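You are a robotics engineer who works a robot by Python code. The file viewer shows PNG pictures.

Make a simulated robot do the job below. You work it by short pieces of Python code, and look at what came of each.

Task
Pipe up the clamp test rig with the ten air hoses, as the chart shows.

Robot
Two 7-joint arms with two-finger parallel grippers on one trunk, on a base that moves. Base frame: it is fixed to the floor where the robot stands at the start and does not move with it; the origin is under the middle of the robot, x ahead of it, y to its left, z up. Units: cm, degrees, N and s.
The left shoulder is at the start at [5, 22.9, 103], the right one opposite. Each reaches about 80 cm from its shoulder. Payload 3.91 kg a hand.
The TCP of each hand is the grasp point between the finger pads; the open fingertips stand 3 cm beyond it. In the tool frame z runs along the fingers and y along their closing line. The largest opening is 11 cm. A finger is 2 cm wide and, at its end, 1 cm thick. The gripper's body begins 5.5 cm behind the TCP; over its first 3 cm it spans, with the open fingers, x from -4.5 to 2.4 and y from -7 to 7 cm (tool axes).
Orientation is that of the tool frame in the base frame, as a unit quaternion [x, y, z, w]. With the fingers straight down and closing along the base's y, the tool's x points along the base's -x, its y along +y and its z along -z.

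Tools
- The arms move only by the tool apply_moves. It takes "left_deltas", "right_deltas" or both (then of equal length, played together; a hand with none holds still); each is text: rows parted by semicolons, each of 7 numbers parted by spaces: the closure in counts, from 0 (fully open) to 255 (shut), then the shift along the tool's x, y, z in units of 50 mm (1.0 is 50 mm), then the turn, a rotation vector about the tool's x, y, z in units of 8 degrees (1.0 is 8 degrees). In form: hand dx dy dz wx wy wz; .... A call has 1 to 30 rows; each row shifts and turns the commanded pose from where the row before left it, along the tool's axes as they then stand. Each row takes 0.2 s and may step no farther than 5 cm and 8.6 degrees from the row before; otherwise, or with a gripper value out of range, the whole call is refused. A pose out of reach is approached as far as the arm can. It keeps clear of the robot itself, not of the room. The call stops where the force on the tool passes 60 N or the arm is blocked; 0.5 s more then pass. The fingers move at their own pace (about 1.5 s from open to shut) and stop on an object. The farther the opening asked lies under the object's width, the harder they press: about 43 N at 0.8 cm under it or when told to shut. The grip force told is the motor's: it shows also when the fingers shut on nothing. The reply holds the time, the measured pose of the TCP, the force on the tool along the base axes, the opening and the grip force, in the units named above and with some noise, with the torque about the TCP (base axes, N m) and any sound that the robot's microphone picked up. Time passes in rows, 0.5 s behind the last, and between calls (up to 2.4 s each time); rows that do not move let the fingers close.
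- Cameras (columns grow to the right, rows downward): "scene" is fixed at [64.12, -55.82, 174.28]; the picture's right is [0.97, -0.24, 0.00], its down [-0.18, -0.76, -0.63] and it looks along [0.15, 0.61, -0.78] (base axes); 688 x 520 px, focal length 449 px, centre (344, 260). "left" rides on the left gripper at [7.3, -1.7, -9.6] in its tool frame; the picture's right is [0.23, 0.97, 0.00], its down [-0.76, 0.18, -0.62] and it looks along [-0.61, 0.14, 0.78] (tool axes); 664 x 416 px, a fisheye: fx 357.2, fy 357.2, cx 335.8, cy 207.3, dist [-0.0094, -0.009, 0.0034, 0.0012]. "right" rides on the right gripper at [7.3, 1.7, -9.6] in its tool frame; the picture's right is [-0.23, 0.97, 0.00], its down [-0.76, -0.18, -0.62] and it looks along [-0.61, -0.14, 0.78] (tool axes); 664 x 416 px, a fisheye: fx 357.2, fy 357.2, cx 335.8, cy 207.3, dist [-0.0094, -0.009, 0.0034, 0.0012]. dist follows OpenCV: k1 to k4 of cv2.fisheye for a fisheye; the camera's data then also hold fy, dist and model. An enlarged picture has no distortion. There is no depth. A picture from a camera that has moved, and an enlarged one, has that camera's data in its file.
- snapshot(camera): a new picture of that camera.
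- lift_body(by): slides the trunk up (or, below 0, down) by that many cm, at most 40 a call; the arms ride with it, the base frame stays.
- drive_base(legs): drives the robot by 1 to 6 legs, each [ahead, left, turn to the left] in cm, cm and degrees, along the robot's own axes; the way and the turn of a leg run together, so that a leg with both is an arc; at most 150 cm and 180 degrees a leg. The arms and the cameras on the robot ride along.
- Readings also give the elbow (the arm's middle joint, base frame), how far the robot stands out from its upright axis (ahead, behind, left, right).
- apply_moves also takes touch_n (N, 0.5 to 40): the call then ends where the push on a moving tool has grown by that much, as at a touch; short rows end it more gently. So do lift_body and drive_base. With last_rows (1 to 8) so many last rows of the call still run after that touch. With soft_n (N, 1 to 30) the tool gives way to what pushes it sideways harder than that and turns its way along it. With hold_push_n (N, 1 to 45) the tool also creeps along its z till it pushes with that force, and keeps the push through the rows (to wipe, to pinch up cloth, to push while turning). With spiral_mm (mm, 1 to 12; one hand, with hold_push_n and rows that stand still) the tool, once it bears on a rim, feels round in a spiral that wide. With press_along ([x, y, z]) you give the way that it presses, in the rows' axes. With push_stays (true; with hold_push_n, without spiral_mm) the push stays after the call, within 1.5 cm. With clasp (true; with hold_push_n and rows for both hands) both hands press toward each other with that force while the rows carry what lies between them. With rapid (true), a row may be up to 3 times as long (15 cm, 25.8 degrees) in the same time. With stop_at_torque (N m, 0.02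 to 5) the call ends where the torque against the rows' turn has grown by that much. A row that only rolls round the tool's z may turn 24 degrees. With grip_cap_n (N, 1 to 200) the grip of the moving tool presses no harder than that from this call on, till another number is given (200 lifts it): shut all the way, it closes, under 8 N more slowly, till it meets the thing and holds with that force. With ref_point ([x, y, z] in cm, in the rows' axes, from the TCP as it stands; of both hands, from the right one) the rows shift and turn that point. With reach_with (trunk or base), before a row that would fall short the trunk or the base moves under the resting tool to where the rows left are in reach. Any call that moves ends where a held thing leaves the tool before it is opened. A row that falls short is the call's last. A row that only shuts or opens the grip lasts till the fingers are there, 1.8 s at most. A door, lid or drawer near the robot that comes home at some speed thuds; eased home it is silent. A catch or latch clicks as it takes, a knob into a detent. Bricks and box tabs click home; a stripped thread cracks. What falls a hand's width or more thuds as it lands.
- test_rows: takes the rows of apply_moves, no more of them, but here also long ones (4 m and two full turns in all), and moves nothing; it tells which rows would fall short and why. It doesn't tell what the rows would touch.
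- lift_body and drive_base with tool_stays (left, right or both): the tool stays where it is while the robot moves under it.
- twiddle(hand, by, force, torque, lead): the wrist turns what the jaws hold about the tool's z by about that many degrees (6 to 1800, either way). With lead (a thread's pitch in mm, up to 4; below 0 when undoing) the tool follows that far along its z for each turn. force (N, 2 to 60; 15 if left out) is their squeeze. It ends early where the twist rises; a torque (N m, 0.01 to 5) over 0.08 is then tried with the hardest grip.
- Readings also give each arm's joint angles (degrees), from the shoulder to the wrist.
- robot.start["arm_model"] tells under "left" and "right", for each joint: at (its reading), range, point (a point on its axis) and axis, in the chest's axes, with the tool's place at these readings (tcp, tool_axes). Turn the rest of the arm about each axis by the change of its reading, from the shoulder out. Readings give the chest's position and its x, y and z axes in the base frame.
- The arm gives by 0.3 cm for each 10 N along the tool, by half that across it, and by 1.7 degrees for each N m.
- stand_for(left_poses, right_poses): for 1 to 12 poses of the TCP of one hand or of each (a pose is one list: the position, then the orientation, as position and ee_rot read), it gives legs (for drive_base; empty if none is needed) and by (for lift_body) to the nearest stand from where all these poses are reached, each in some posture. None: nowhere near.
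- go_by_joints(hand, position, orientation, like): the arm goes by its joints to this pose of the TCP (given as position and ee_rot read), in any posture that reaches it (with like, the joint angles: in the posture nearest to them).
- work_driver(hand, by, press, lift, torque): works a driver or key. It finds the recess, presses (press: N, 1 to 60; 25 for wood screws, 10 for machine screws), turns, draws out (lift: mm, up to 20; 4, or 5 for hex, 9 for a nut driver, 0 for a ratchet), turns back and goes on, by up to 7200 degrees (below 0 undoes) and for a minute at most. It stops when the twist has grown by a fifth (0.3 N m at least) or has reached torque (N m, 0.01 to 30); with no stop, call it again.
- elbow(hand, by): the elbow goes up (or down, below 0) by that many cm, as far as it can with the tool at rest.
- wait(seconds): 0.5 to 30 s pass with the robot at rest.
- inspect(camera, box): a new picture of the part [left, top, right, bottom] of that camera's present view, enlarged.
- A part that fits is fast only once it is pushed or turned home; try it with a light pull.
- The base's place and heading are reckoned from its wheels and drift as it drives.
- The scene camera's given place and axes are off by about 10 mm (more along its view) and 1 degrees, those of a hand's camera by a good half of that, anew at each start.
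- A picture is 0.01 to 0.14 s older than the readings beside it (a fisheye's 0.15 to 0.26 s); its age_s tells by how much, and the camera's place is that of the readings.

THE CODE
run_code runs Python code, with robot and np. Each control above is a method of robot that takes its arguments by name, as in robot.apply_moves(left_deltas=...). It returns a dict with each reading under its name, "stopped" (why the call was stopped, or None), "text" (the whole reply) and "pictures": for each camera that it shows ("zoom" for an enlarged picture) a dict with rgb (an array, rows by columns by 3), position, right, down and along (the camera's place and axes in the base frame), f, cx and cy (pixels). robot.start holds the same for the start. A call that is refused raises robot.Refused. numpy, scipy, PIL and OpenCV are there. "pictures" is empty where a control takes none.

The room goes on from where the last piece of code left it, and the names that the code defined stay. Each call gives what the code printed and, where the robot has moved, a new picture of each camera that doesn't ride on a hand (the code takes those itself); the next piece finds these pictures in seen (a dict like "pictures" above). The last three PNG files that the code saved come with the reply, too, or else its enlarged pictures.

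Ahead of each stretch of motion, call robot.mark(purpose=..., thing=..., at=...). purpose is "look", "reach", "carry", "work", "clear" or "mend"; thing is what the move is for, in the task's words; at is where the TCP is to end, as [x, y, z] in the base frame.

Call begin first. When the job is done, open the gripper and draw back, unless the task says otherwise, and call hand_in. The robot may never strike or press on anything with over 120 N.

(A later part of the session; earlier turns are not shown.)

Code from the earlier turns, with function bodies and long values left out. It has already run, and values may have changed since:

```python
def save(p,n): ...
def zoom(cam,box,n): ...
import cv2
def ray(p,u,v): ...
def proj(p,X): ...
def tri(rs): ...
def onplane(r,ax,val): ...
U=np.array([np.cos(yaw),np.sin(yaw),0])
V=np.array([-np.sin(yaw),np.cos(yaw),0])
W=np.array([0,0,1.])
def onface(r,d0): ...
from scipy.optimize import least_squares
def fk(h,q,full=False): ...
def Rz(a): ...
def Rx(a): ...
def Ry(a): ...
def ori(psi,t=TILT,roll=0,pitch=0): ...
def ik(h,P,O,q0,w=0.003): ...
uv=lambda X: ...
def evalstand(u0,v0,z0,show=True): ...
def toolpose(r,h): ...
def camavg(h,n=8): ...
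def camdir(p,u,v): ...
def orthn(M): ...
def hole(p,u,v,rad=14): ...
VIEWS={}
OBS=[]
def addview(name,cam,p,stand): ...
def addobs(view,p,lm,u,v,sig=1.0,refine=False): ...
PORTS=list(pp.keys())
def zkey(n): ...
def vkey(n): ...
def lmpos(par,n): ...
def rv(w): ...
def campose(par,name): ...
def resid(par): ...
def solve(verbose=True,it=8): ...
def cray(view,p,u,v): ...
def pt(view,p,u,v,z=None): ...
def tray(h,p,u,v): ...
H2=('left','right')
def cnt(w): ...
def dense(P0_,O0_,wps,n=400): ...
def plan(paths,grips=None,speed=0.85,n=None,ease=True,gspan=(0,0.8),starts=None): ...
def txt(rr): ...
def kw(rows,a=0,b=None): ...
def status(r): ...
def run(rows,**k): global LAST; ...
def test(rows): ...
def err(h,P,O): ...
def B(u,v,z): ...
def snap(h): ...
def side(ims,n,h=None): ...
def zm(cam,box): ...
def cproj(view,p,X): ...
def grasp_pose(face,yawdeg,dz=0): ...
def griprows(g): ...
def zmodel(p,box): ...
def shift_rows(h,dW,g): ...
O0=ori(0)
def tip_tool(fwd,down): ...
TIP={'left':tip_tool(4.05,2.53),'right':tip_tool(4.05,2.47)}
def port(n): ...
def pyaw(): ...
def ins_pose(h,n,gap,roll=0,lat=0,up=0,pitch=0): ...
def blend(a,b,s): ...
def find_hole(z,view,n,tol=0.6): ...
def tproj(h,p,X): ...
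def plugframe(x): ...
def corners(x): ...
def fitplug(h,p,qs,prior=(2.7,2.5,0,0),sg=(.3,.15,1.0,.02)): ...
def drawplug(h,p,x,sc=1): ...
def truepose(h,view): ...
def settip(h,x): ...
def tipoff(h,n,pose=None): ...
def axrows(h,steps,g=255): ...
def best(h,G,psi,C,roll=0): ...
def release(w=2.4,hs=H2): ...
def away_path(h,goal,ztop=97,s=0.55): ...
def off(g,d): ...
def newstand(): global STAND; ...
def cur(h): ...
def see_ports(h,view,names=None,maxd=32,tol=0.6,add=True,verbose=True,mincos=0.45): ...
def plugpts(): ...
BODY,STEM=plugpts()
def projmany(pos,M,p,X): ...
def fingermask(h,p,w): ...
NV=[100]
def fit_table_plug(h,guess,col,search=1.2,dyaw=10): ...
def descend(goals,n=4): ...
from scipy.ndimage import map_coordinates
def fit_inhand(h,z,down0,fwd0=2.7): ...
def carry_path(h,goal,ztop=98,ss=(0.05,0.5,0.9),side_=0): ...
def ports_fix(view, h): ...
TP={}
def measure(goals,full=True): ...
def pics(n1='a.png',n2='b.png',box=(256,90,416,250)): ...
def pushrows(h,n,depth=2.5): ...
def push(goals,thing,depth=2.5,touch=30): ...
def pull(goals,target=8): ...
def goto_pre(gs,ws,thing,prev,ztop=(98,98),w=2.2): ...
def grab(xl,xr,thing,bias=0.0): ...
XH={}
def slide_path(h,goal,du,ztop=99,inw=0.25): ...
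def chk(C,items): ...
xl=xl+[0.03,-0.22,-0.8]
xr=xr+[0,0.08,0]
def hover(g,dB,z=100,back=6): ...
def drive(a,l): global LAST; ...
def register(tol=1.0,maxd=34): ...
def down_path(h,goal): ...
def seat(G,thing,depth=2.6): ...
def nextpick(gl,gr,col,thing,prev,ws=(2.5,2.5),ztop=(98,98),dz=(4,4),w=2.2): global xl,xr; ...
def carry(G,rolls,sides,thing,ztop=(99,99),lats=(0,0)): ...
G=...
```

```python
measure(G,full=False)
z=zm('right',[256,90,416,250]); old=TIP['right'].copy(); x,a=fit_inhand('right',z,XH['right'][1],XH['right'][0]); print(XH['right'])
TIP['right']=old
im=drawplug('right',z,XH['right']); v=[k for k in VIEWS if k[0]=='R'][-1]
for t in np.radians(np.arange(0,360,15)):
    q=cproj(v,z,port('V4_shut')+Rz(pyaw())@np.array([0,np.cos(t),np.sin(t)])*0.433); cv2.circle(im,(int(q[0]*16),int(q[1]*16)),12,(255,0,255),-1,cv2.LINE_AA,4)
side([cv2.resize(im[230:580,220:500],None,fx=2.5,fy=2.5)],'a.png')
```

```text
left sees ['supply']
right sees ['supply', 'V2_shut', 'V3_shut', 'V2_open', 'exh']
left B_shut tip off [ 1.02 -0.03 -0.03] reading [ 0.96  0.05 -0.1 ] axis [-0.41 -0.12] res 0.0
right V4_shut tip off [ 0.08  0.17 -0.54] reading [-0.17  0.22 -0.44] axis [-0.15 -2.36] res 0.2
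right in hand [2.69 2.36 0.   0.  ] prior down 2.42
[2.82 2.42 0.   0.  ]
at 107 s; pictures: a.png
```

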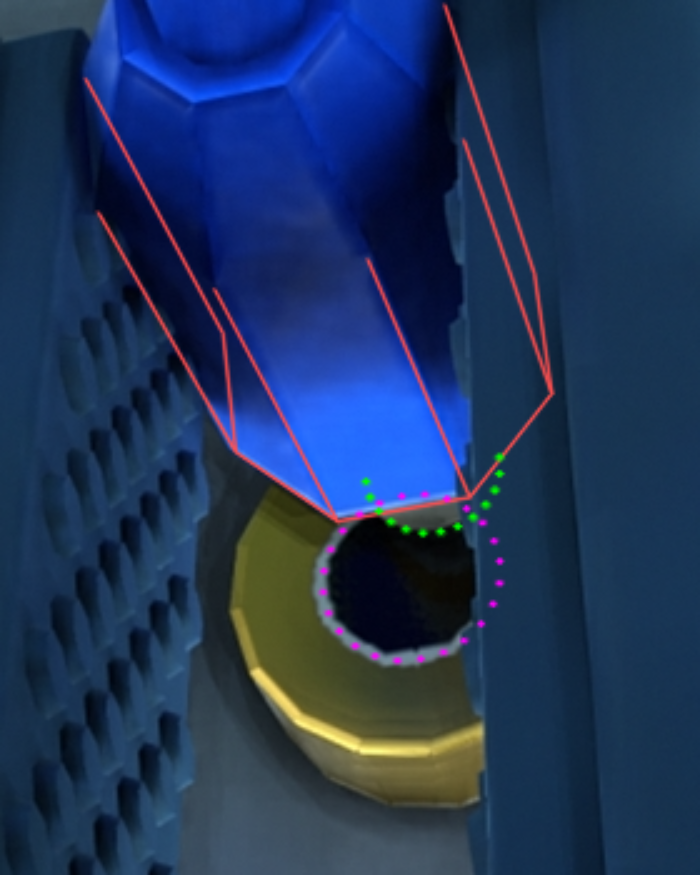

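```python
g=ins_pose('right','V4_shut',0.4); a=TP['right']
w1=(a[0]-U*0.45+W*0.1,blend(a,g,0.4)[1])
robot.mark(purpose='mend',thing='blue air hose into V4 SHUT',at=list(g[0]))
r=run(plan({'right':[w1,g]},n=3,starts=TP,ease=False))
measure({'right':'V4_shut'},full=False)
def overlay(h,n):
    z=zm(h,[256,90,416,250]); im=drawplug(h,z,XH[h]); v=[k for k in VIEWS if k[0]==h[0].upper()][-1]
    for t in np.radians(np.arange(0,360,15)):
        q=cproj(v,z,port(n)+Rz(pyaw())@np.array([0,np.cos(t),np.sin(t)])*0.433); cv2.circle(im,(int(q[0]*16),int(q[1]*16)),12,(255,0,255),-1,cv2.LINE_AA,4)
    return cv2.resize(im[230:580,210:490],None,fx=2,fy=2)
side([overlay('right','V4_shut')],'a.png')
```

```text
t 107.8 stopped: None
  l uvz [98.78 46.12 86.43] F [-4.42 -1.08  0.3 ] T [-0.03  0.02 -0.09] open 1.35 gf 42.7 q [75, 58, -92, 74, 121, -38, 5] elb [ 61.  62. 109.]
  r uvz [97.45 17.65 91.66] F [0.31 1.03 0.2 ] T [-0.01 -0.03  0.04] open 1.33 gf 43.0 q [97, 2, -111, 72, -108, 64, -101] elb [ 75.  -8. 116.]
  > right joints allow a turn about the tool's z of: [300.0, -70.0]
right sees ['supply', 'V2_shut', 'V3_shut', 'V2_open', 'exh']
right V4_shut tip off [-0.04 -0.14  0.07] reading [-0.25 -0.15  0.15] axis [-0.13  0.18] res 0.2
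at 108 s; pictures: scene, a.png
```

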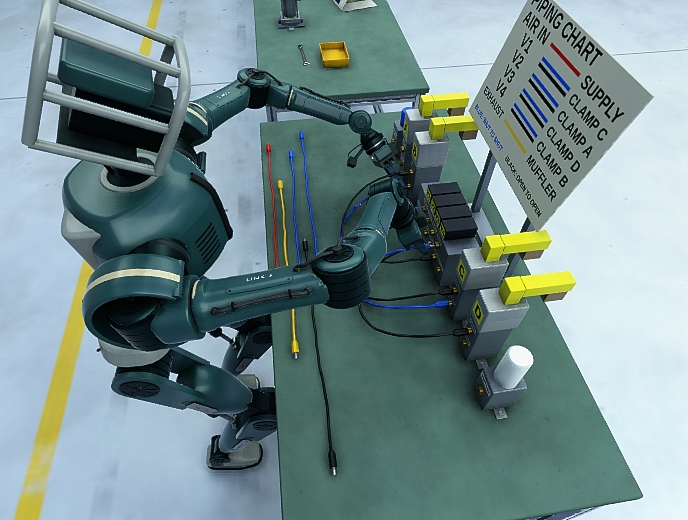

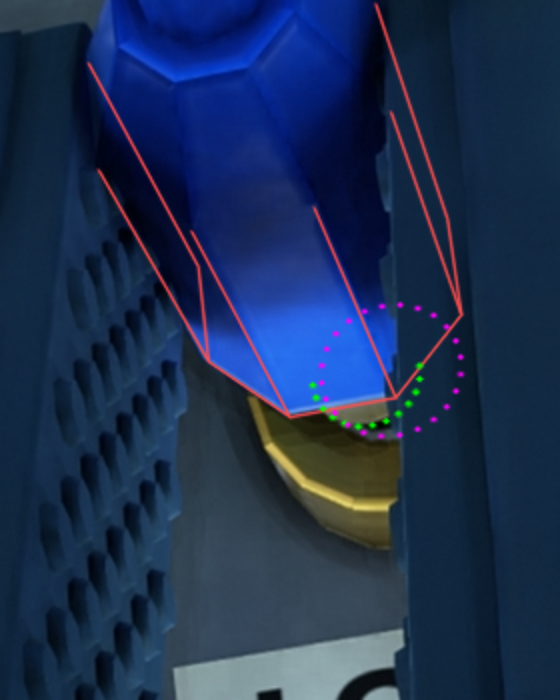

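```python
robot.mark(purpose='work',thing='blue air hose into clamp B SHUT and V4 SHUT',at=list(cur('right')[0]+U*1.4))
r=run({'right':axrows('right',[(0,0.13,-0.04),(0.3,0,0),(0.3,0,0)])},touch_n=6); print(tipoff('right','V4_shut'))
if not r['stopped'] and abs(np.array(r['right_wrist_force'])@U)<5:
    r=run({'right':axrows('right',[(0.45,0,0),(0.45,0,0),(0.45,0,0),(0.35,0,0),(0.3,0,0)]),'left':axrows('left',[(0.3,0,0),(0.3,0,0),(0.3,0,0),(0.25,0,0),(0.25,0,0)])},touch_n=30)
    ok=False
    if r['text'].count('snap')==2: ok=pull(G,8)
    print(ok)
side([zm(h,(286,130,386,230)) for h in H2],'c.png')
```

```text
t 109.1 stopped: stopped in row 3 (right hand): the force on the tool changed by as much as was asked; the commanded pose now lies on the row's line, as far along as the tool got
  l uvz [98.78 46.12 86.43] F [-0.78 -0.27 -0.2 ] T [-0.01 -0.   -0.03] open 1.35 gf 43.0 q [75, 58, -92, 74, 121, -38, 5] elb [ 61.  62. 109.]
  r uvz [97.95 17.77 91.57] F [0.05 0.61 0.1 ] T [ 0.   -0.02 -0.01] open 1.33 gf 43.0 q [97, 2, -110, 70, -107, 64, -102] elb [ 75.  -8. 116.]
  > right joints allow a turn about the tool's z of: [300.0, -70.0]
  > stopped in row 3 (right hand): the force on the tool changed by as much as was asked; the commanded pose now lies on the row's line, as far along as the tool got
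[ 0.24 -0.04  0.04]
at 109 s; pictures: scene, c.png
```

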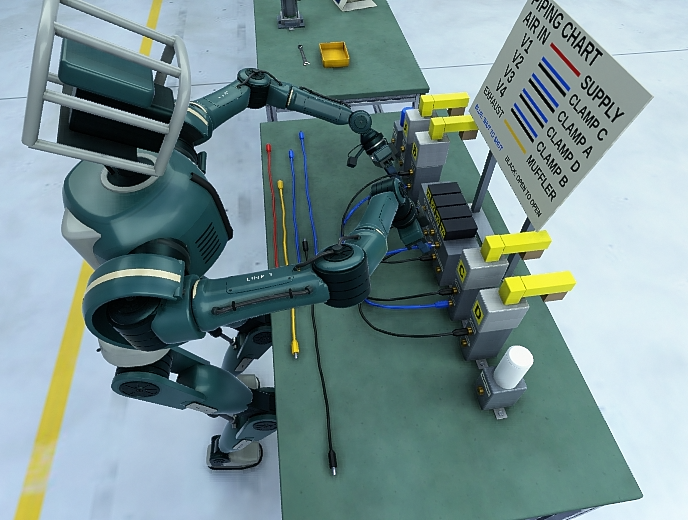

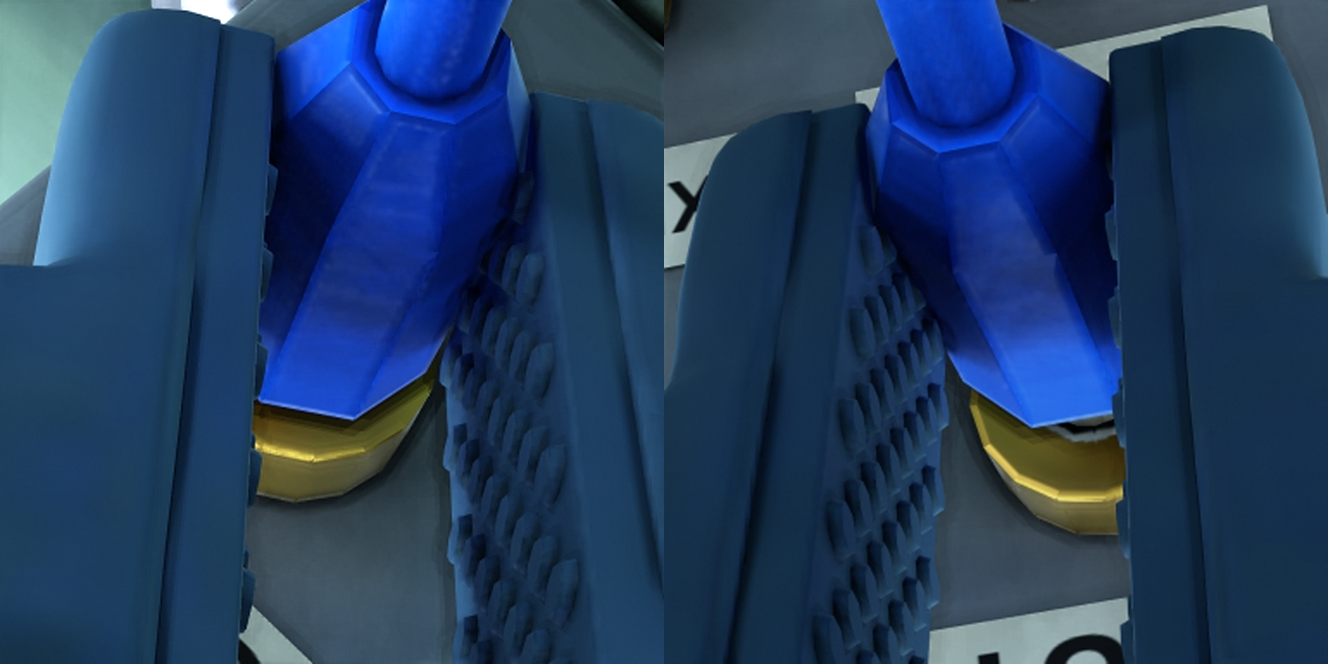

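```python
r=run({'right':axrows('right',[(0.45,0,0),(0.5,0,0),(0.5,0,0),(0.4,0,0),(0.3,0,0)]),'left':axrows('left',[(0.3,0,0),(0.35,0,0),(0.35,0,0),(0.3,0,0),(0.25,0,0)])},touch_n=30)
ok=False
if r['text'].count('snap')==2: ok=pull(G,8)
print(ok)
side([zm(h,(286,130,386,230)) for h in H2],'c.png')
```

```text
t 110.4 stopped: None
  l uvz [99.19 46.09 86.71] F [-24.33   0.52   1.8 ] T [-0.    0.26 -0.23] open 1.35 gf 42.8 q [75, 56, -91, 70, 122, -40, 4] elb [ 62.  62. 108.]
  r uvz [99.06 17.81 91.66] F [-16.46  -3.52   0.6 ] T [-0.09  0.3  -0.11] open 1.33 gf 42.8 q [95, 0, -110, 65, -105, 64, -107] elb [ 75.  -7. 116.]
  > left joints allow a turn about the tool's z of: [180.0, -190.0]
  > right joints allow a turn about the tool's z of: [300.0, -60.0]
  > heard: snap, snap
t 111.5 stopped: None
  l uvz [98.94 46.06 86.55] F [11.22 -0.94 -1.1 ] T [ 0.02 -0.19  0.14] open 1.35 gf 42.9 q [74, 58, -91, 75, 120, -37, 6] elb [ 61.  62. 108.]
  r uvz [98.99 17.83 91.49] F [6.14 0.93 1.9 ] T [ 0.03 -0.19  0.04] open 1.33 gf 43.1 q [96, 1, -110, 68, -107, 63, -104] elb [ 75.  -7. 116.]
  > left joints allow a turn about the tool's z of: [180.0, -190.0]
  > right joints allow a turn about the tool's z of: [300.0, -70.0]
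left tip [1.15 0.01 0.09] pull 11.2
right tip [1.31 0.03 0.01] pull 6.1
True
at 111 s; pictures: scene, c.png
```

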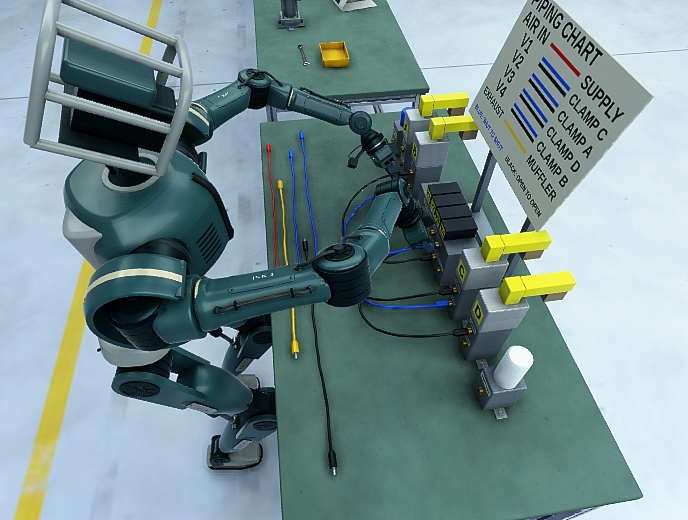

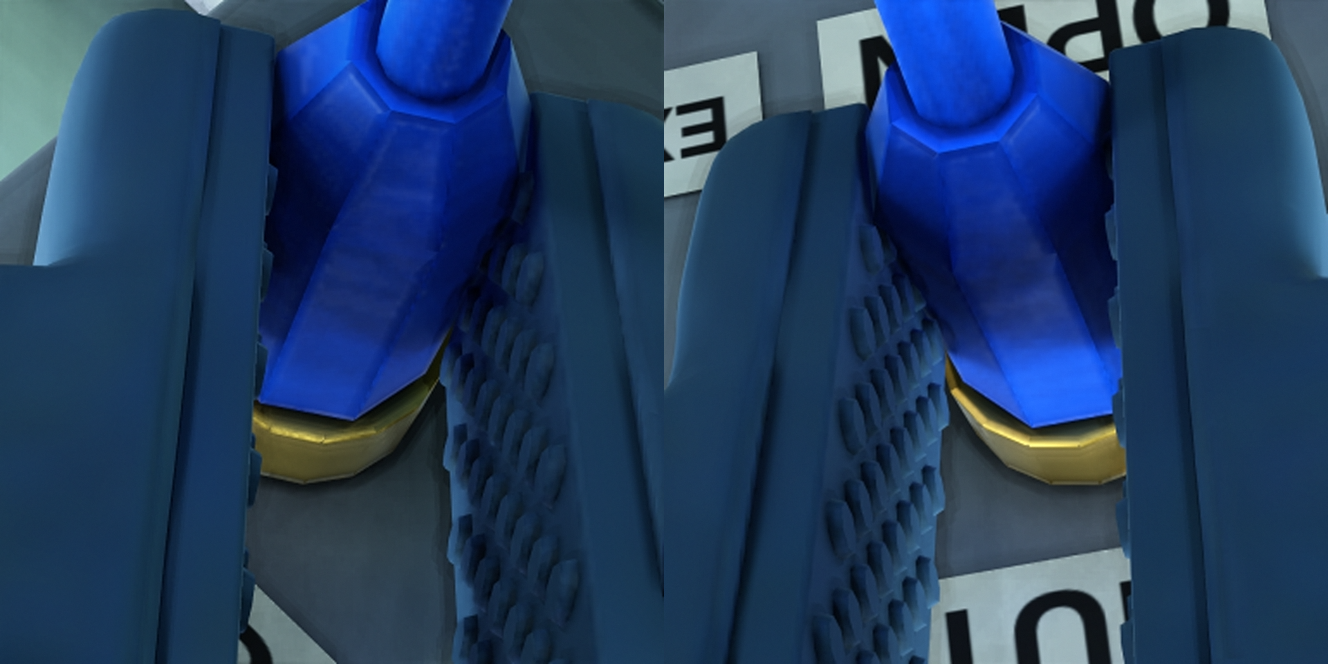

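```python
nextpick((65.53,56.1,90),(65.29,-1.9,-90),'y','yellow air hose','blue air hose',ws=(2.3,2.6),ztop=(98,99),w=2.1)
```

```text
23 rows: every row is in reach
t 112.8 stopped: None
  l uvz [98.96 46.14 86.48] F [-0.54  0.46 -0.6 ] T [-0.02 -0.02  0.01] open 2.1 gf 0.2 q [74, 58, -91, 74, 120, -37, 6] elb [ 61.  62. 108.]
  r uvz [99.01 17.86 91.52] F [ 0.22 -0.18  0.6 ] T [-0.02 -0.02  0.  ] open 2.16 gf 0.1 q [96, 1, -110, 67, -107, 63, -105] elb [ 75.  -7. 116.]
  > left joints allow a turn about the tool's z of: [180.0, -190.0]
  > right joints allow a turn about the tool's z of: [300.0, -70.0]
t 117.8 stopped: None
  l uvz [65.23 53.52 87.45] F [0.36 0.43 0.  ] T [ 0.01 -0.02 -0.04] open 2.25 gf 0.0 q [76, 84, -101, 140, 55, -102, 149] elb [ 49.  68. 112.]
  r uvz [64.91  0.75 87.55] F [-0.35 -0.63  0.1 ] T [-0.    0.01  0.05] open 2.53 gf 0.0 q [98, 15, -118, 129, -88, 93, 21] elb [ 74. -15. 117.]
  > left joints allow a turn about the tool's z of: [320.0, -20.0]
  > right joints allow a turn about the tool's z of: [150.0, -190.0]
  err left [-0.19  0.14  0.26] [ 0.09  0.73 -0.67]
  err right [-0.32 -0.03  0.36] [-0.21  0.23  0.08]
left plug [65.42 55.99 89.84] fill 1.01
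right plug [ 65.29  -1.88 -90.06] fill 0.99
at 118 s; pictures: scene, a.png, b.png
```

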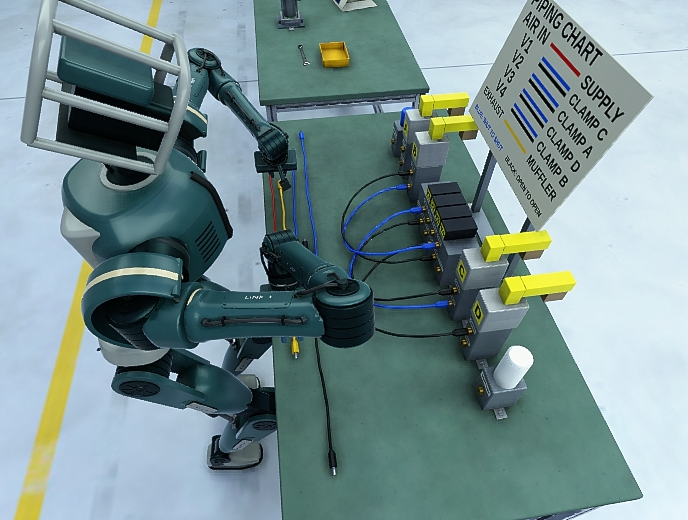

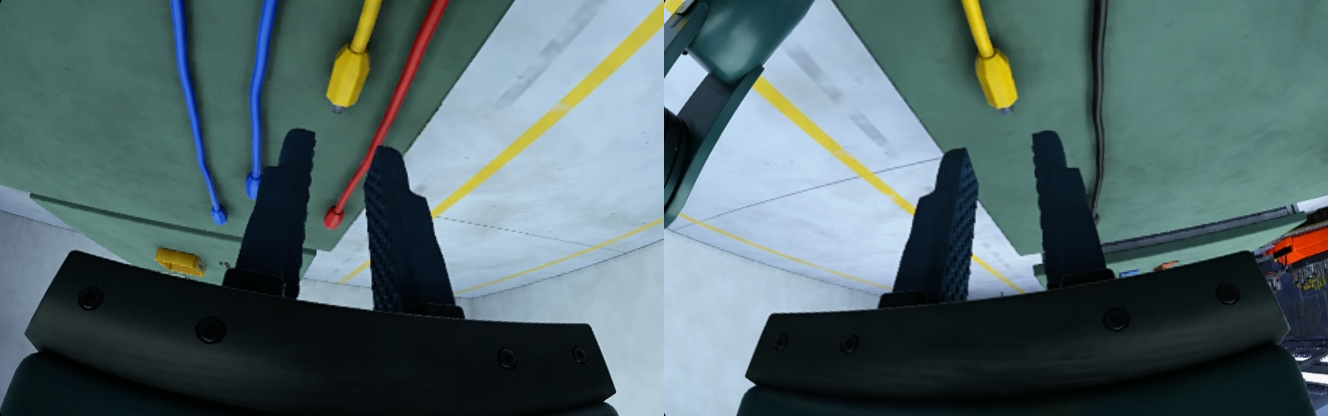

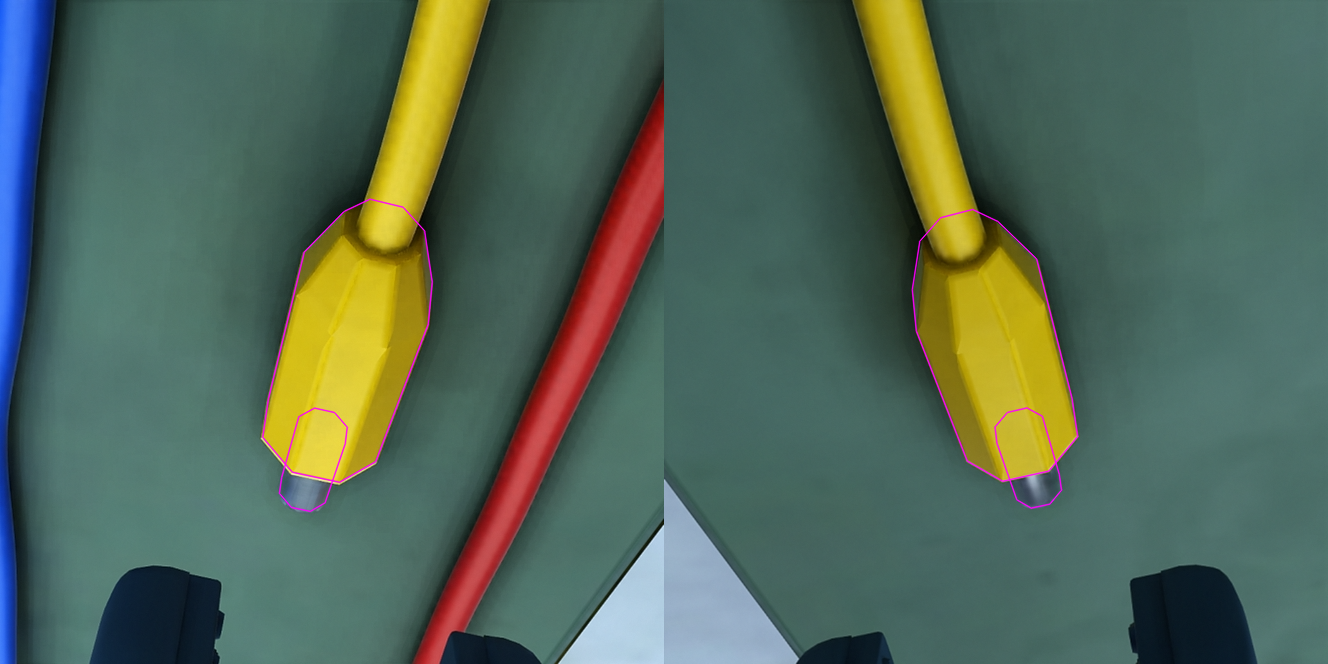

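```python
def carry_path(h,goal,ztop=98,ss=(0.05,0.5,0.9),side_=0,h3=5):
    a=cur(h); w=[]
    for i,(s,z) in enumerate(zip(ss,(a[0][2]+7,ztop,None))):
        P,O=blend(a,goal,s); P=P.copy(); P[2]=z if z else goal[0][2]+h3
        if i==2: P=P+V*side_
        w.append((P,O))
    return w+[goal]
def carry(G,rolls,sides,thing,ztop=(99,99),lats=(0,0),h3=(5,5)):
    gs={h:ins_pose(h,G[h],1.2,roll=ro,lat=la) for h,ro,la in zip(H2,rolls,lats)}
    ps={h:carry_path(h,gs[h],z,side_=s,h3=k) for h,s,z,k in zip(H2,sides,ztop,h3)}
    for a,b in zip(ps['left'],ps['right']): print(uv(a[0]),uv(b[0]))
    rows=plan(ps,speed=0.8); t=test(rows)
    if 'every row' not in t['text']: return False
    robot.mark(purpose='carry',thing=thing,at=list(gs['left'][0]))
    r=run(rows)
    for h in H2: err(h,*gs[h])
    measure(G); side([snap('left'),snap('right')],'a.png'); side([overlay(h,G[h]) for h in H2],'c.png')
    return not r['stopped']
if grab(xl+[0.15,0,0],xr,'yellow air hose'):
    G={'left':'exh','right':'muf'}
    carry(G,(6,0),(-3.6,0),'yellow air hose',ztop=(101,100),h3=(8,7))
```

```text
t 120.0 stopped: None
  l uvz [65.35 53.36 83.17] F [ 0.55 -0.56  0.9 ] T [ 0.02 -0.04  0.  ] open 2.25 gf 0.0 q [70, 80, -104, 136, 48, -97, 153] elb [ 51.  67. 111.]
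  r uvz [65.34  0.81 83.19] F [-0.32  0.17  0.  ] T [ 0.01 -0.02 -0.01] open 2.53 gf 0.0 q [93, 14, -123, 125, -95, 90, 21] elb [ 74. -14. 114.]
  > left joints allow a turn about the tool's z of: [330.0, -20.0]
  > right joints allow a turn about the tool's z of: [150.0, -190.0]
  err left [-0.1   0.1  -0.02] [ 0.03 -0.17  0.  ]
  err right [0.1  0.02 0.  ] [-0.19  0.25  0.22]
t 120.5 stopped: None
  l uvz [65.34 53.35 83.16] F [-0.57 -0.35 -0.1 ] T [ 0.01 -0.01  0.  ] open 1.35 gf 42.8 q [70, 80, -104, 136, 48, -97, 153] elb [ 51.  67. 111.]
  r uvz [65.34  0.81 83.19] F [ 0.11 -0.09  0.5 ] T [-0.    0.02  0.  ] open 1.35 gf 42.6 q [93, 14, -123, 125, -95, 90, 21] elb [ 74. -14. 114.]
  > left joints allow a turn about the tool's z of: [330.0, -20.0]
  > right joints allow a turn about the tool's z of: [150.0, -190.0]
left in hand [2.84 2.51 0.   0.  ] prior down 2.48
right in hand [2.72 2.44 0.   0.  ] prior down 2.5
[67.01 51.38 90.16] [66.95 -0.09 90.19]
[ 81.    33.41 101.  ] [ 80.93  -8.47 100.  ]
[93.43 13.84 94.92] [ 93.35 -15.92  93.87]
[96.54 13.45 86.92] [ 96.46 -17.79  86.87]
23 rows: every row is in reach
t 125.6 stopped: None
  l uvz [96.6  13.66 87.15] F [ 0.24  0.72 -0.2 ] T [0.03 0.01 0.03] open 1.35 gf 43.0 q [91, 4, -110, 74, 64, -68, 78] elb [ 75.  38. 113.]
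  r uvz [ 96.3  -18.07  86.78] F [-0.05  0.6  -0.3 ] T [0.03 0.   0.01] open 1.35 gf 43.2 q [101, 53, -124, 92, -110, 43, -128] elb [ 64. -33. 116.]
  > left joints allow a turn about the tool's z of: [250.0, -140.0]
  > right joints allow a turn about the tool's z of: [310.0, -50.0]
  err left [0.12 0.21 0.23] [-0.12 -0.07  0.12]
  err right [-0.13 -0.29 -0.09] [-0.11  0.06 -0.16]
left sees ['supply', 'V2_shut', 'V3_shut']
right sees ['D_shut']
left exh tip off [-0.82  0.17  0.14] reading [-1.1   0.23  0.24] axis [ 0.22 -0.06] res 0.2
right muf tip off [-1.37 -0.15 -0.16] reading [-1.35 -0.27 -0.08] axis [-0.2 -0.1] res 0.0
at 126 s; pictures: scene, b.png, a.png, c.png
```

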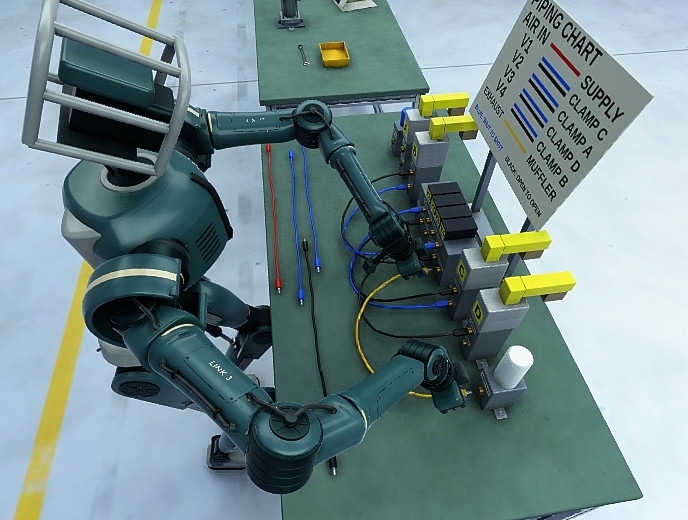

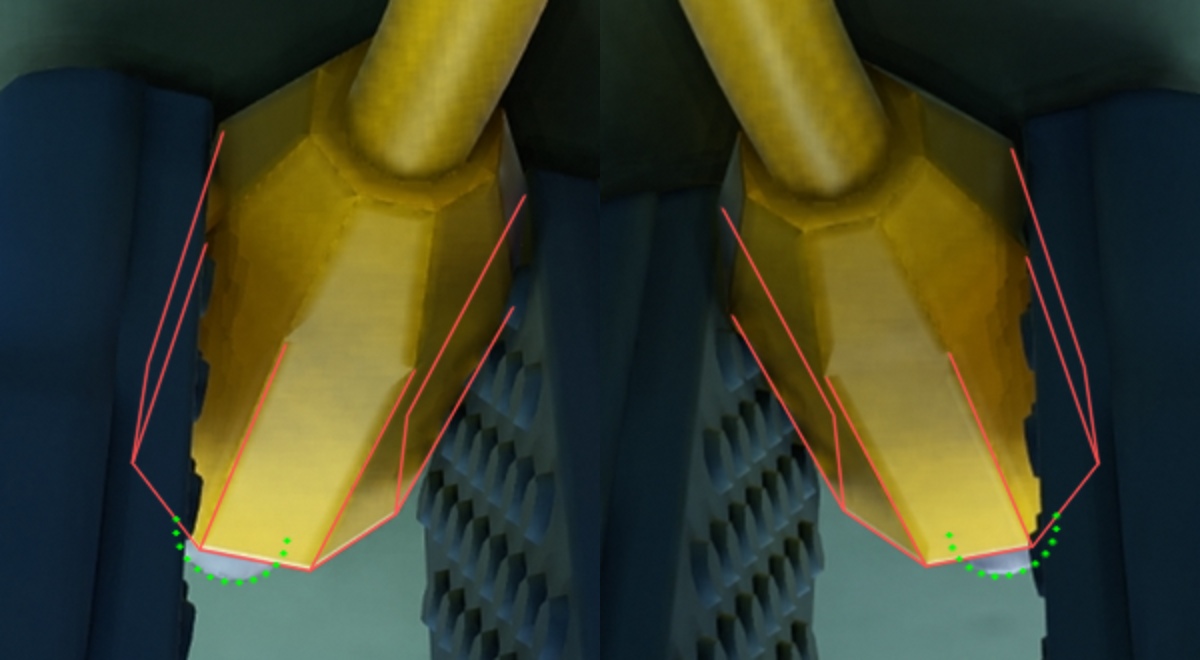

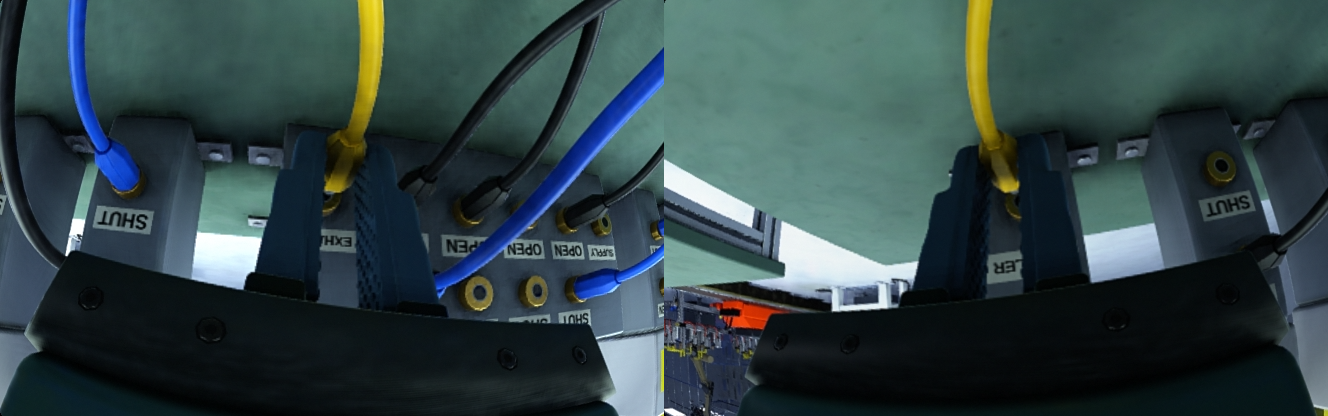

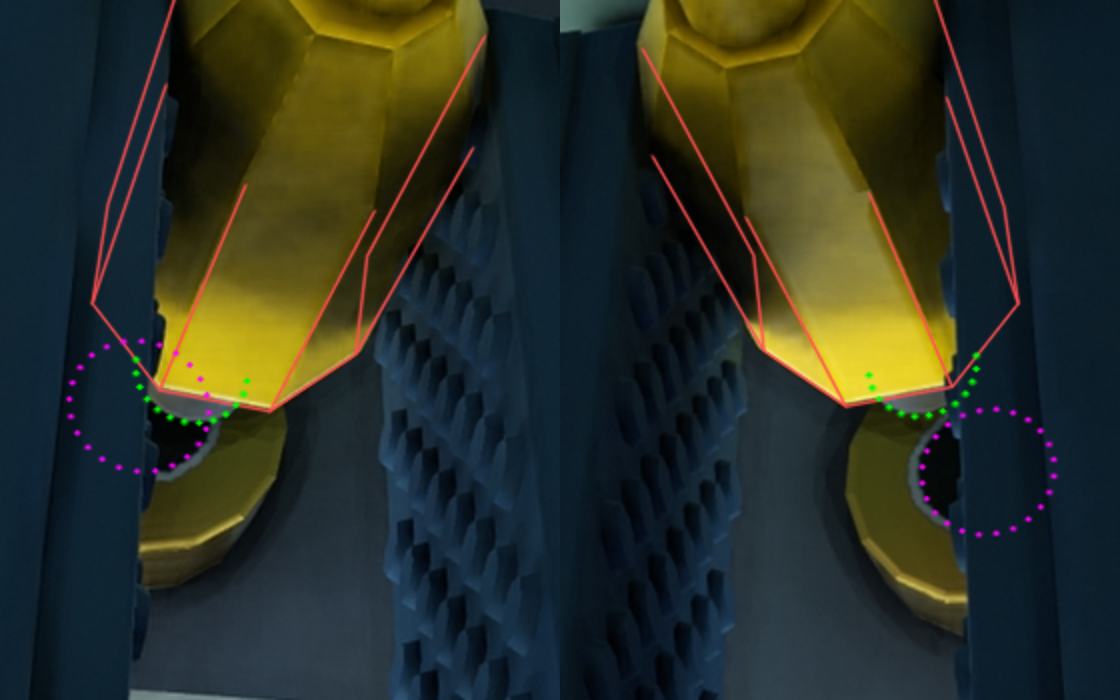

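```python
def own_port(h,view,n):
    z=zm(h,[296,150,376,230]); X=port(n); c=cproj(view,z,X); Vv=Rz(pyaw())@np.array([0,1,0.])
    A=np.array([cproj(view,z,X+0.36*Vv)-c,cproj(view,z,X+0.36*W)-c]).T/0.36
    im=cv2.GaussianBlur(np.asarray(z['rgb']).astype(np.float32),(0,0),1.2)
    m=np.zeros(im.shape[:2],np.uint8); cc,Rm=plugframe(XH[h])
    for pts in (BODY,STEM): cv2.fillConvexPoly(m,cv2.convexHull(np.array([tproj(h,z,cc+Rm@q) for q in pts]).astype(np.int32)),1)
    sg=-1 if h=='left' else 1
    cv2.fillConvexPoly(m,cv2.convexHull(np.array([tproj(h,z,(x,sg*y,zz)) for x in(-1,1) for y in(0.68,1.8) for zz in(3,-2)]).astype(np.int32)),1)
    m=cv2.dilate(m,np.ones((7,7),np.uint8)).astype(np.float32)
    samp=lambda img,Q:map_coordinates(img,(c+Q@A.T).T[::-1],order=1,mode='nearest')
    th=np.radians(np.arange(0,360,5)); D=np.c_[np.cos(th),np.sin(th)]; Bc=im[...,2]; Y=im[...,0]-im[...,2]
    def sc(ce):
        ok=(samp(m,ce+D*0.433)<0.5)&(samp(m,ce+D*0.35)<0.5)&(samp(m,ce+D*0.52)<0.5)
        b=samp(Bc,ce+D*0.433); v=np.minimum(b-samp(Bc,ce+D*0.35),b-samp(Bc,ce+D*0.52)); v=v*(samp(Y,ce+D*0.55)>5)
        return -np.clip(v,0,None)[ok].sum()
    ce=min([np.array([a,b]) for a in np.arange(-.3,.31,.02) for b in np.arange(-.3,.31,.02)],key=sc)
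    pts=[]; rs=np.arange(0.35,0.53,0.004)
    for d in D:
        Q=ce+rs[:,None]*d
        if samp(m,Q).max()>0.5: continue
        g=samp(Bc,Q); i=g.argmax(); base=max(g[:4].mean(),g[-4:].mean())
        if g[i]-base>8: w=np.clip(g-(g[i]+base)/2,0,None); pts.append(ce+d*(w@rs/w.sum()))
    if len(pts)<9: print(h,'own rim not seen',len(pts)); return None
    pts=np.array(pts); s=least_squares(lambda x:np.linalg.norm(pts-x,axis=1)-0.433,ce,loss='soft_l1',f_scale=0.01)
    q=c+A@s.x; print(h,'own rim',len(pts),'pts, off',s.x.round(3),'rms',np.sqrt(np.mean(s.fun**2)).round(3))
    OBS.append((view,n,camdir(z,q[0]+.5,q[1]+.5),0.0012 if len(pts)>14 else 0.002)); return s.x
def measure(goals,full=True):
    vs={}
    for h in goals:
        NV[0]+=1; vs[h]=h[0].upper()+str(NV[0]); p,g,pa=see_ports(h,vs[h],names=[n for n in PORTS if n!=goals[h]],verbose=False,tol=0.7); print(h,'sees',g)
        ports_fix(vs[h],h); own_port(h,vs[h],goals[h])
    if full: solve(False,it=5)
    for h,n in goals.items():
        s=ports_fix(vs[h],h); TP[h]=truepose(h,vs[h])
        print(h,n,'tip off',tipoff(h,n,TP[h]),'reading',tipoff(h,n),'axis',(Rz(pyaw()).T@TP[h][1]@O0.T@np.array([1,0,0.])*57.3)[1:],'res',np.abs(s.fun[:-6]).max().round(1) if len(s.fun)>6 else None)
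    return vs
def near(G,thing,gap=0.4):
    rows={}
    for h,n in G.items():
        t=tipoff(h,n,TP[h]); d=np.array([max(-gap-t[0],0.1),-t[1],-t[2]]); rows[h]=axrows(h,[d*[0.4,0.7,0.7],d*[0.45,0.3,0.3],d*[0.15,0,0]])
    robot.mark(purpose='carry',thing=thing,at=list(cur(list(G)[0])[0]+U*0.8))
    r=run(rows); measure(G,full=False); side([overlay(h,G[h]) for h in G],'c.png')
measure(G)
near(G,'yellow air hose')
```

```text
left sees ['supply', 'V2_shut', 'V3_shut']
left own rim 11 pts, off [0.05 0.02] rms 0.004
right sees ['D_shut']
right own rim 17 pts, off [-0.05 -0.01] rms 0.005
left exh tip off [-0.86  0.13  0.14] reading [-1.11  0.23  0.24] axis [ 0.16 -0.03] res 0.6
right muf tip off [-1.32 -0.11 -0.17] reading [-1.36 -0.24 -0.08] axis [-0.18 -0.1 ] res 0.1
t 126.6 stopped: None
  l uvz [97.   13.35 86.94] F [-0.44 -0.74  0.1 ] T [ 0.03 -0.01  0.03] open 1.35 gf 43.3 q [90, 4, -110, 72, 64, -68, 78] elb [ 75.  37. 113.]
  r uvz [ 97.09 -17.89  87.12] F [-0.46  0.66  0.  ] T [-0.01 -0.02  0.01] open 1.35 gf 43.1 q [100, 52, -123, 90, -108, 43, -129] elb [ 64. -32. 116.]
  > left joints allow a turn about the tool's z of: [250.0, -140.0]
  > right joints allow a turn about the tool's z of: [310.0, -40.0]
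left sees ['supply', 'V2_shut', 'V3_shut']
left own rim 17 pts, off [-0.  0.] rms 0.006
right sees ['D_shut']
right own rim 13 pts, off [-0.02  0.01] rms 0.007
left exh tip off [-0.49  0.04 -0.02] reading [-0.7  -0.07  0.03] axis [0.19 0.13] res 0.3
right muf tip off [-0.44 -0.06  0.05] reading [-0.56 -0.05  0.26] axis [-0.18 -0.03] res 0.1
at 127 s; pictures: scene, c.png
```

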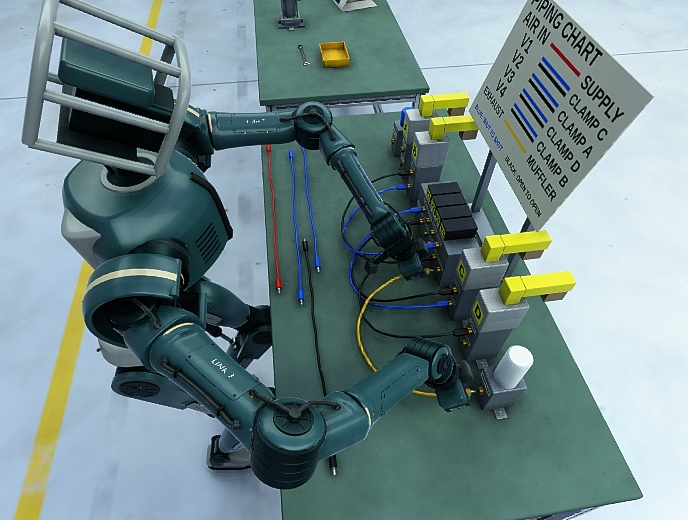

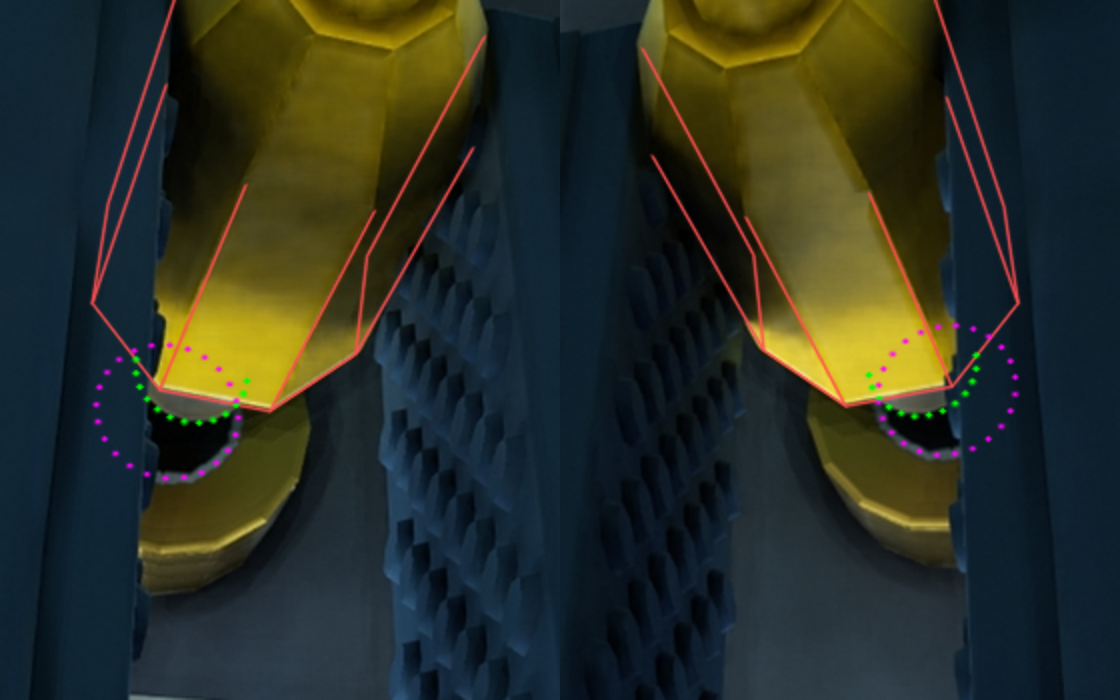

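```python
def pushrows(h,n,depth=2.5):
    t=tipoff(h,n,TP[h]); a=max(-t[0]-0.25,0.05)
    st=[(a,-t[1],-t[2]+0.02)]; rest=depth-(t[0]+a)
    st+=[(rest*w,0,0) for w in (0.11,0.16,0.18,0.18,0.15,0.12,0.10)]
    return axrows(h,st)
ok=seat(G,'yellow air hose into EXHAUST and MUFFLER')
for C in [(33,2,113),(32,4,113),(34,0,113),(31,6,113)]:
    chk(C,[('left',(70.6,29.3,80.7),90,0),('right',(70.4,-25.8,80.7),-90,0)])
```

```text
t 128.6 stopped: None
  l uvz [99.01 13.47 87.06] F [-19.48   5.96  -0.1 ] T [0.11 0.38 0.19] open 1.35 gf 42.6 q [89, 1, -108, 64, 67, -67, 71] elb [ 75.  36. 112.]
  r uvz [ 99.06 -17.83  86.98] F [-23.18  -1.28   1.  ] T [0.   0.31 0.07] open 1.35 gf 43.2 q [98, 48, -122, 83, -102, 43, -135] elb [ 66. -31. 115.]
  > left joints allow a turn about the tool's z of: [240.0, -140.0]
  > right joints allow a turn about the tool's z of: [310.0, -40.0]
  > heard: snap, snap
left tip [1.26 0.09 0.07]
right tip [1.35 0.01 0.05]
t 129.5 stopped: None
  l uvz [99.06 13.39 86.99] F [ 7.65 -0.25 -1.7 ] T [-0.03 -0.11 -0.05] open 1.35 gf 43.0 q [90, 2, -111, 67, 66, -66, 75] elb [ 75.  37. 113.]
  r uvz [ 99.12 -18.05  86.86] F [ 9.85 -1.36 -2.  ] T [-0.   -0.19 -0.04] open 1.35 gf 42.6 q [99, 50, -122, 86, -107, 42, -131] elb [ 65. -31. 115.]
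  > left joints allow a turn about the tool's z of: [250.0, -140.0]
  > right joints allow a turn about the tool's z of: [310.0, -40.0]
left tip [ 1.37 -0.02  0.1 ] pull 7.6
right tip [ 1.49 -0.2   0.04] pull 9.9
seated True
stand (33, 2, 113)
   l (70.6, 29.3, 80.7) [  83.   44. -109.  116.   67. -100.  165.] 0.01 7
   r (70.4, -25.8, 80.7) [  91.   43. -119.  116. -109.   94.  -13.] 0.0 21
stand (32, 4, 113)
   l (70.6, 29.3, 80.7) [  85.   40. -110.  113.   69.  -99.  167.] 0.01 5
   r (70.4, -25.8, 80.7) [  91.   46. -118.  115. -111.   94.  -17.] 0.0 21
stand (34, 0, 113)
   l (70.6, 29.3, 80.7) [  82.   49. -108.  118.   65. -101.  164.] 0.01 8
   r (70.4, -25.8, 80.7) [  92.   39. -120.  117. -107.   94.   -8.] 0.0 21
stand (31, 6, 113)
   l (70.6, 29.3, 80.7) [  86.   35. -111.  109.   72.  -99.  167.] 0.01 5
   r (70.4, -25.8, 80.7) [  90.   49. -116.  113. -113.   94.  -22.] 0.0 21
at 129 s; pictures: scene, c.png
```

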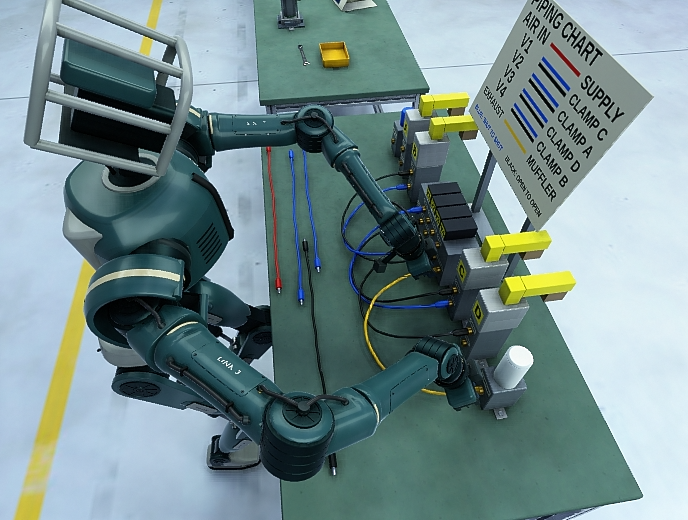

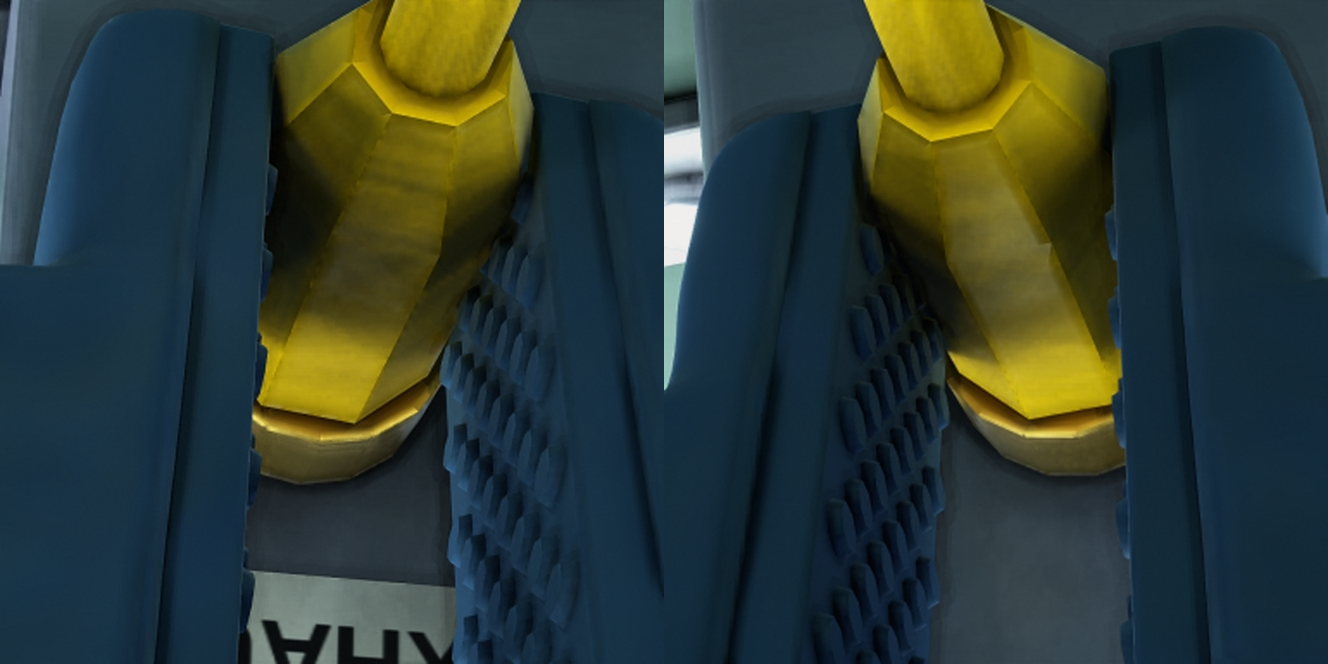

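```python
def away_path(h,goal,ztop=97,s=0.55,L=7.5):
    a=cur(h); w1=(a[0]-L*a[1][:,2]+np.array([0,0,0.8]),a[1]); P,O=blend(w1,goal,s); P=P.copy(); P[2]=max(ztop,P[2]); return [w1,(P,O),goal]
dB=B(-6,-13,0); kl=(70.59,30.65,90); kr=(70.39,-27.1,-90)
gs={'left':off(grasp_pose(kl[:2],kl[2],4.5),-dB),'right':off(grasp_pose(kr[:2],kr[2],4.5),-dB)}
if ok and goto_pre(gs,(2.2,2.8),'black air hose','yellow air hose',ztop=(98,97)):
    robot.mark(purpose='reach',thing='black air hose',at=list(gs['left'][0]+dB))
    r=drive(-6,-13)
    xl,a=fit_table_plug('left',kl,'k'); xr,b=fit_table_plug('right',kr,'k')
    side([snap('left'),snap('right')],'a.png'); side([a,b],'b.png')
```

```text
22 rows: every row is in reach
t 131.3 stopped: None
  l uvz [99.06 13.39 86.99] F [-0.8  -0.07 -0.4 ] T [-0.01 -0.   -0.01] open 2.28 gf 0.1 q [90, 2, -110, 67, 66, -65, 74] elb [ 75.  36. 112.]
  r uvz [ 99.1  -18.04  86.85] F [-0.52 -0.95 -0.8 ] T [ 0.01 -0.02  0.01] open 2.24 gf 0.0 q [99, 49, -122, 86, -106, 42, -131] elb [ 65. -31. 115.]
  > left joints allow a turn about the tool's z of: [250.0, -140.0]
  > right joints allow a turn about the tool's z of: [310.0, -40.0]
t 136.2 stopped: None
  l uvz [75.99 40.91 87.75] F [ 0.05  0.61 -0.1 ] T [0.01 0.01 0.04] open 2.28 gf 0.1 q [96, 45, -116, 120, 76, -99, 166] elb [ 67.  58. 115.]
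  r uvz [ 75.75 -11.25  87.72] F [-0.03 -0.81  0.1 ] T [ 0.01 -0.02 -0.03] open 2.71 gf 0.0 q [100, 42, -120, 120, -101, 95, -12] elb [ 68. -28. 117.]
  > left joints allow a turn about the tool's z of: [340.0, -10.0]
  > right joints allow a turn about the tool's z of: [190.0, -160.0]
  err left [-0.52 -0.01  0.06] [ 0.09  0.27 -0.19]
  err right [-0.6   0.18  0.03] [-0.12  0.6  -0.09]
t 138.2 stopped: None
  l uvz [69.84 28.1  87.86] F [-0.01  0.1  -0.6 ] T [-0.01 -0.01  0.01] open 2.28 gf 0.0 q [96, 45, -116, 120, 76, -99, 166] elb [ 61.  45. 115.]
  r uvz [ 69.59 -24.19  87.85] F [-0.13  0.39 -0.2 ] T [0.02 0.   0.02] open 2.71 gf 0.0 q [101, 42, -120, 120, -101, 95, -12] elb [ 62. -41. 117.]
[32.39, -1.97, -4.8]
left plug [70.18 31.23 93.57] fill 0.29
right plug [ 70.16 -27.06 -89.7 ] fill 0.82
at 138 s; pictures: scene, a.png, b.png
```

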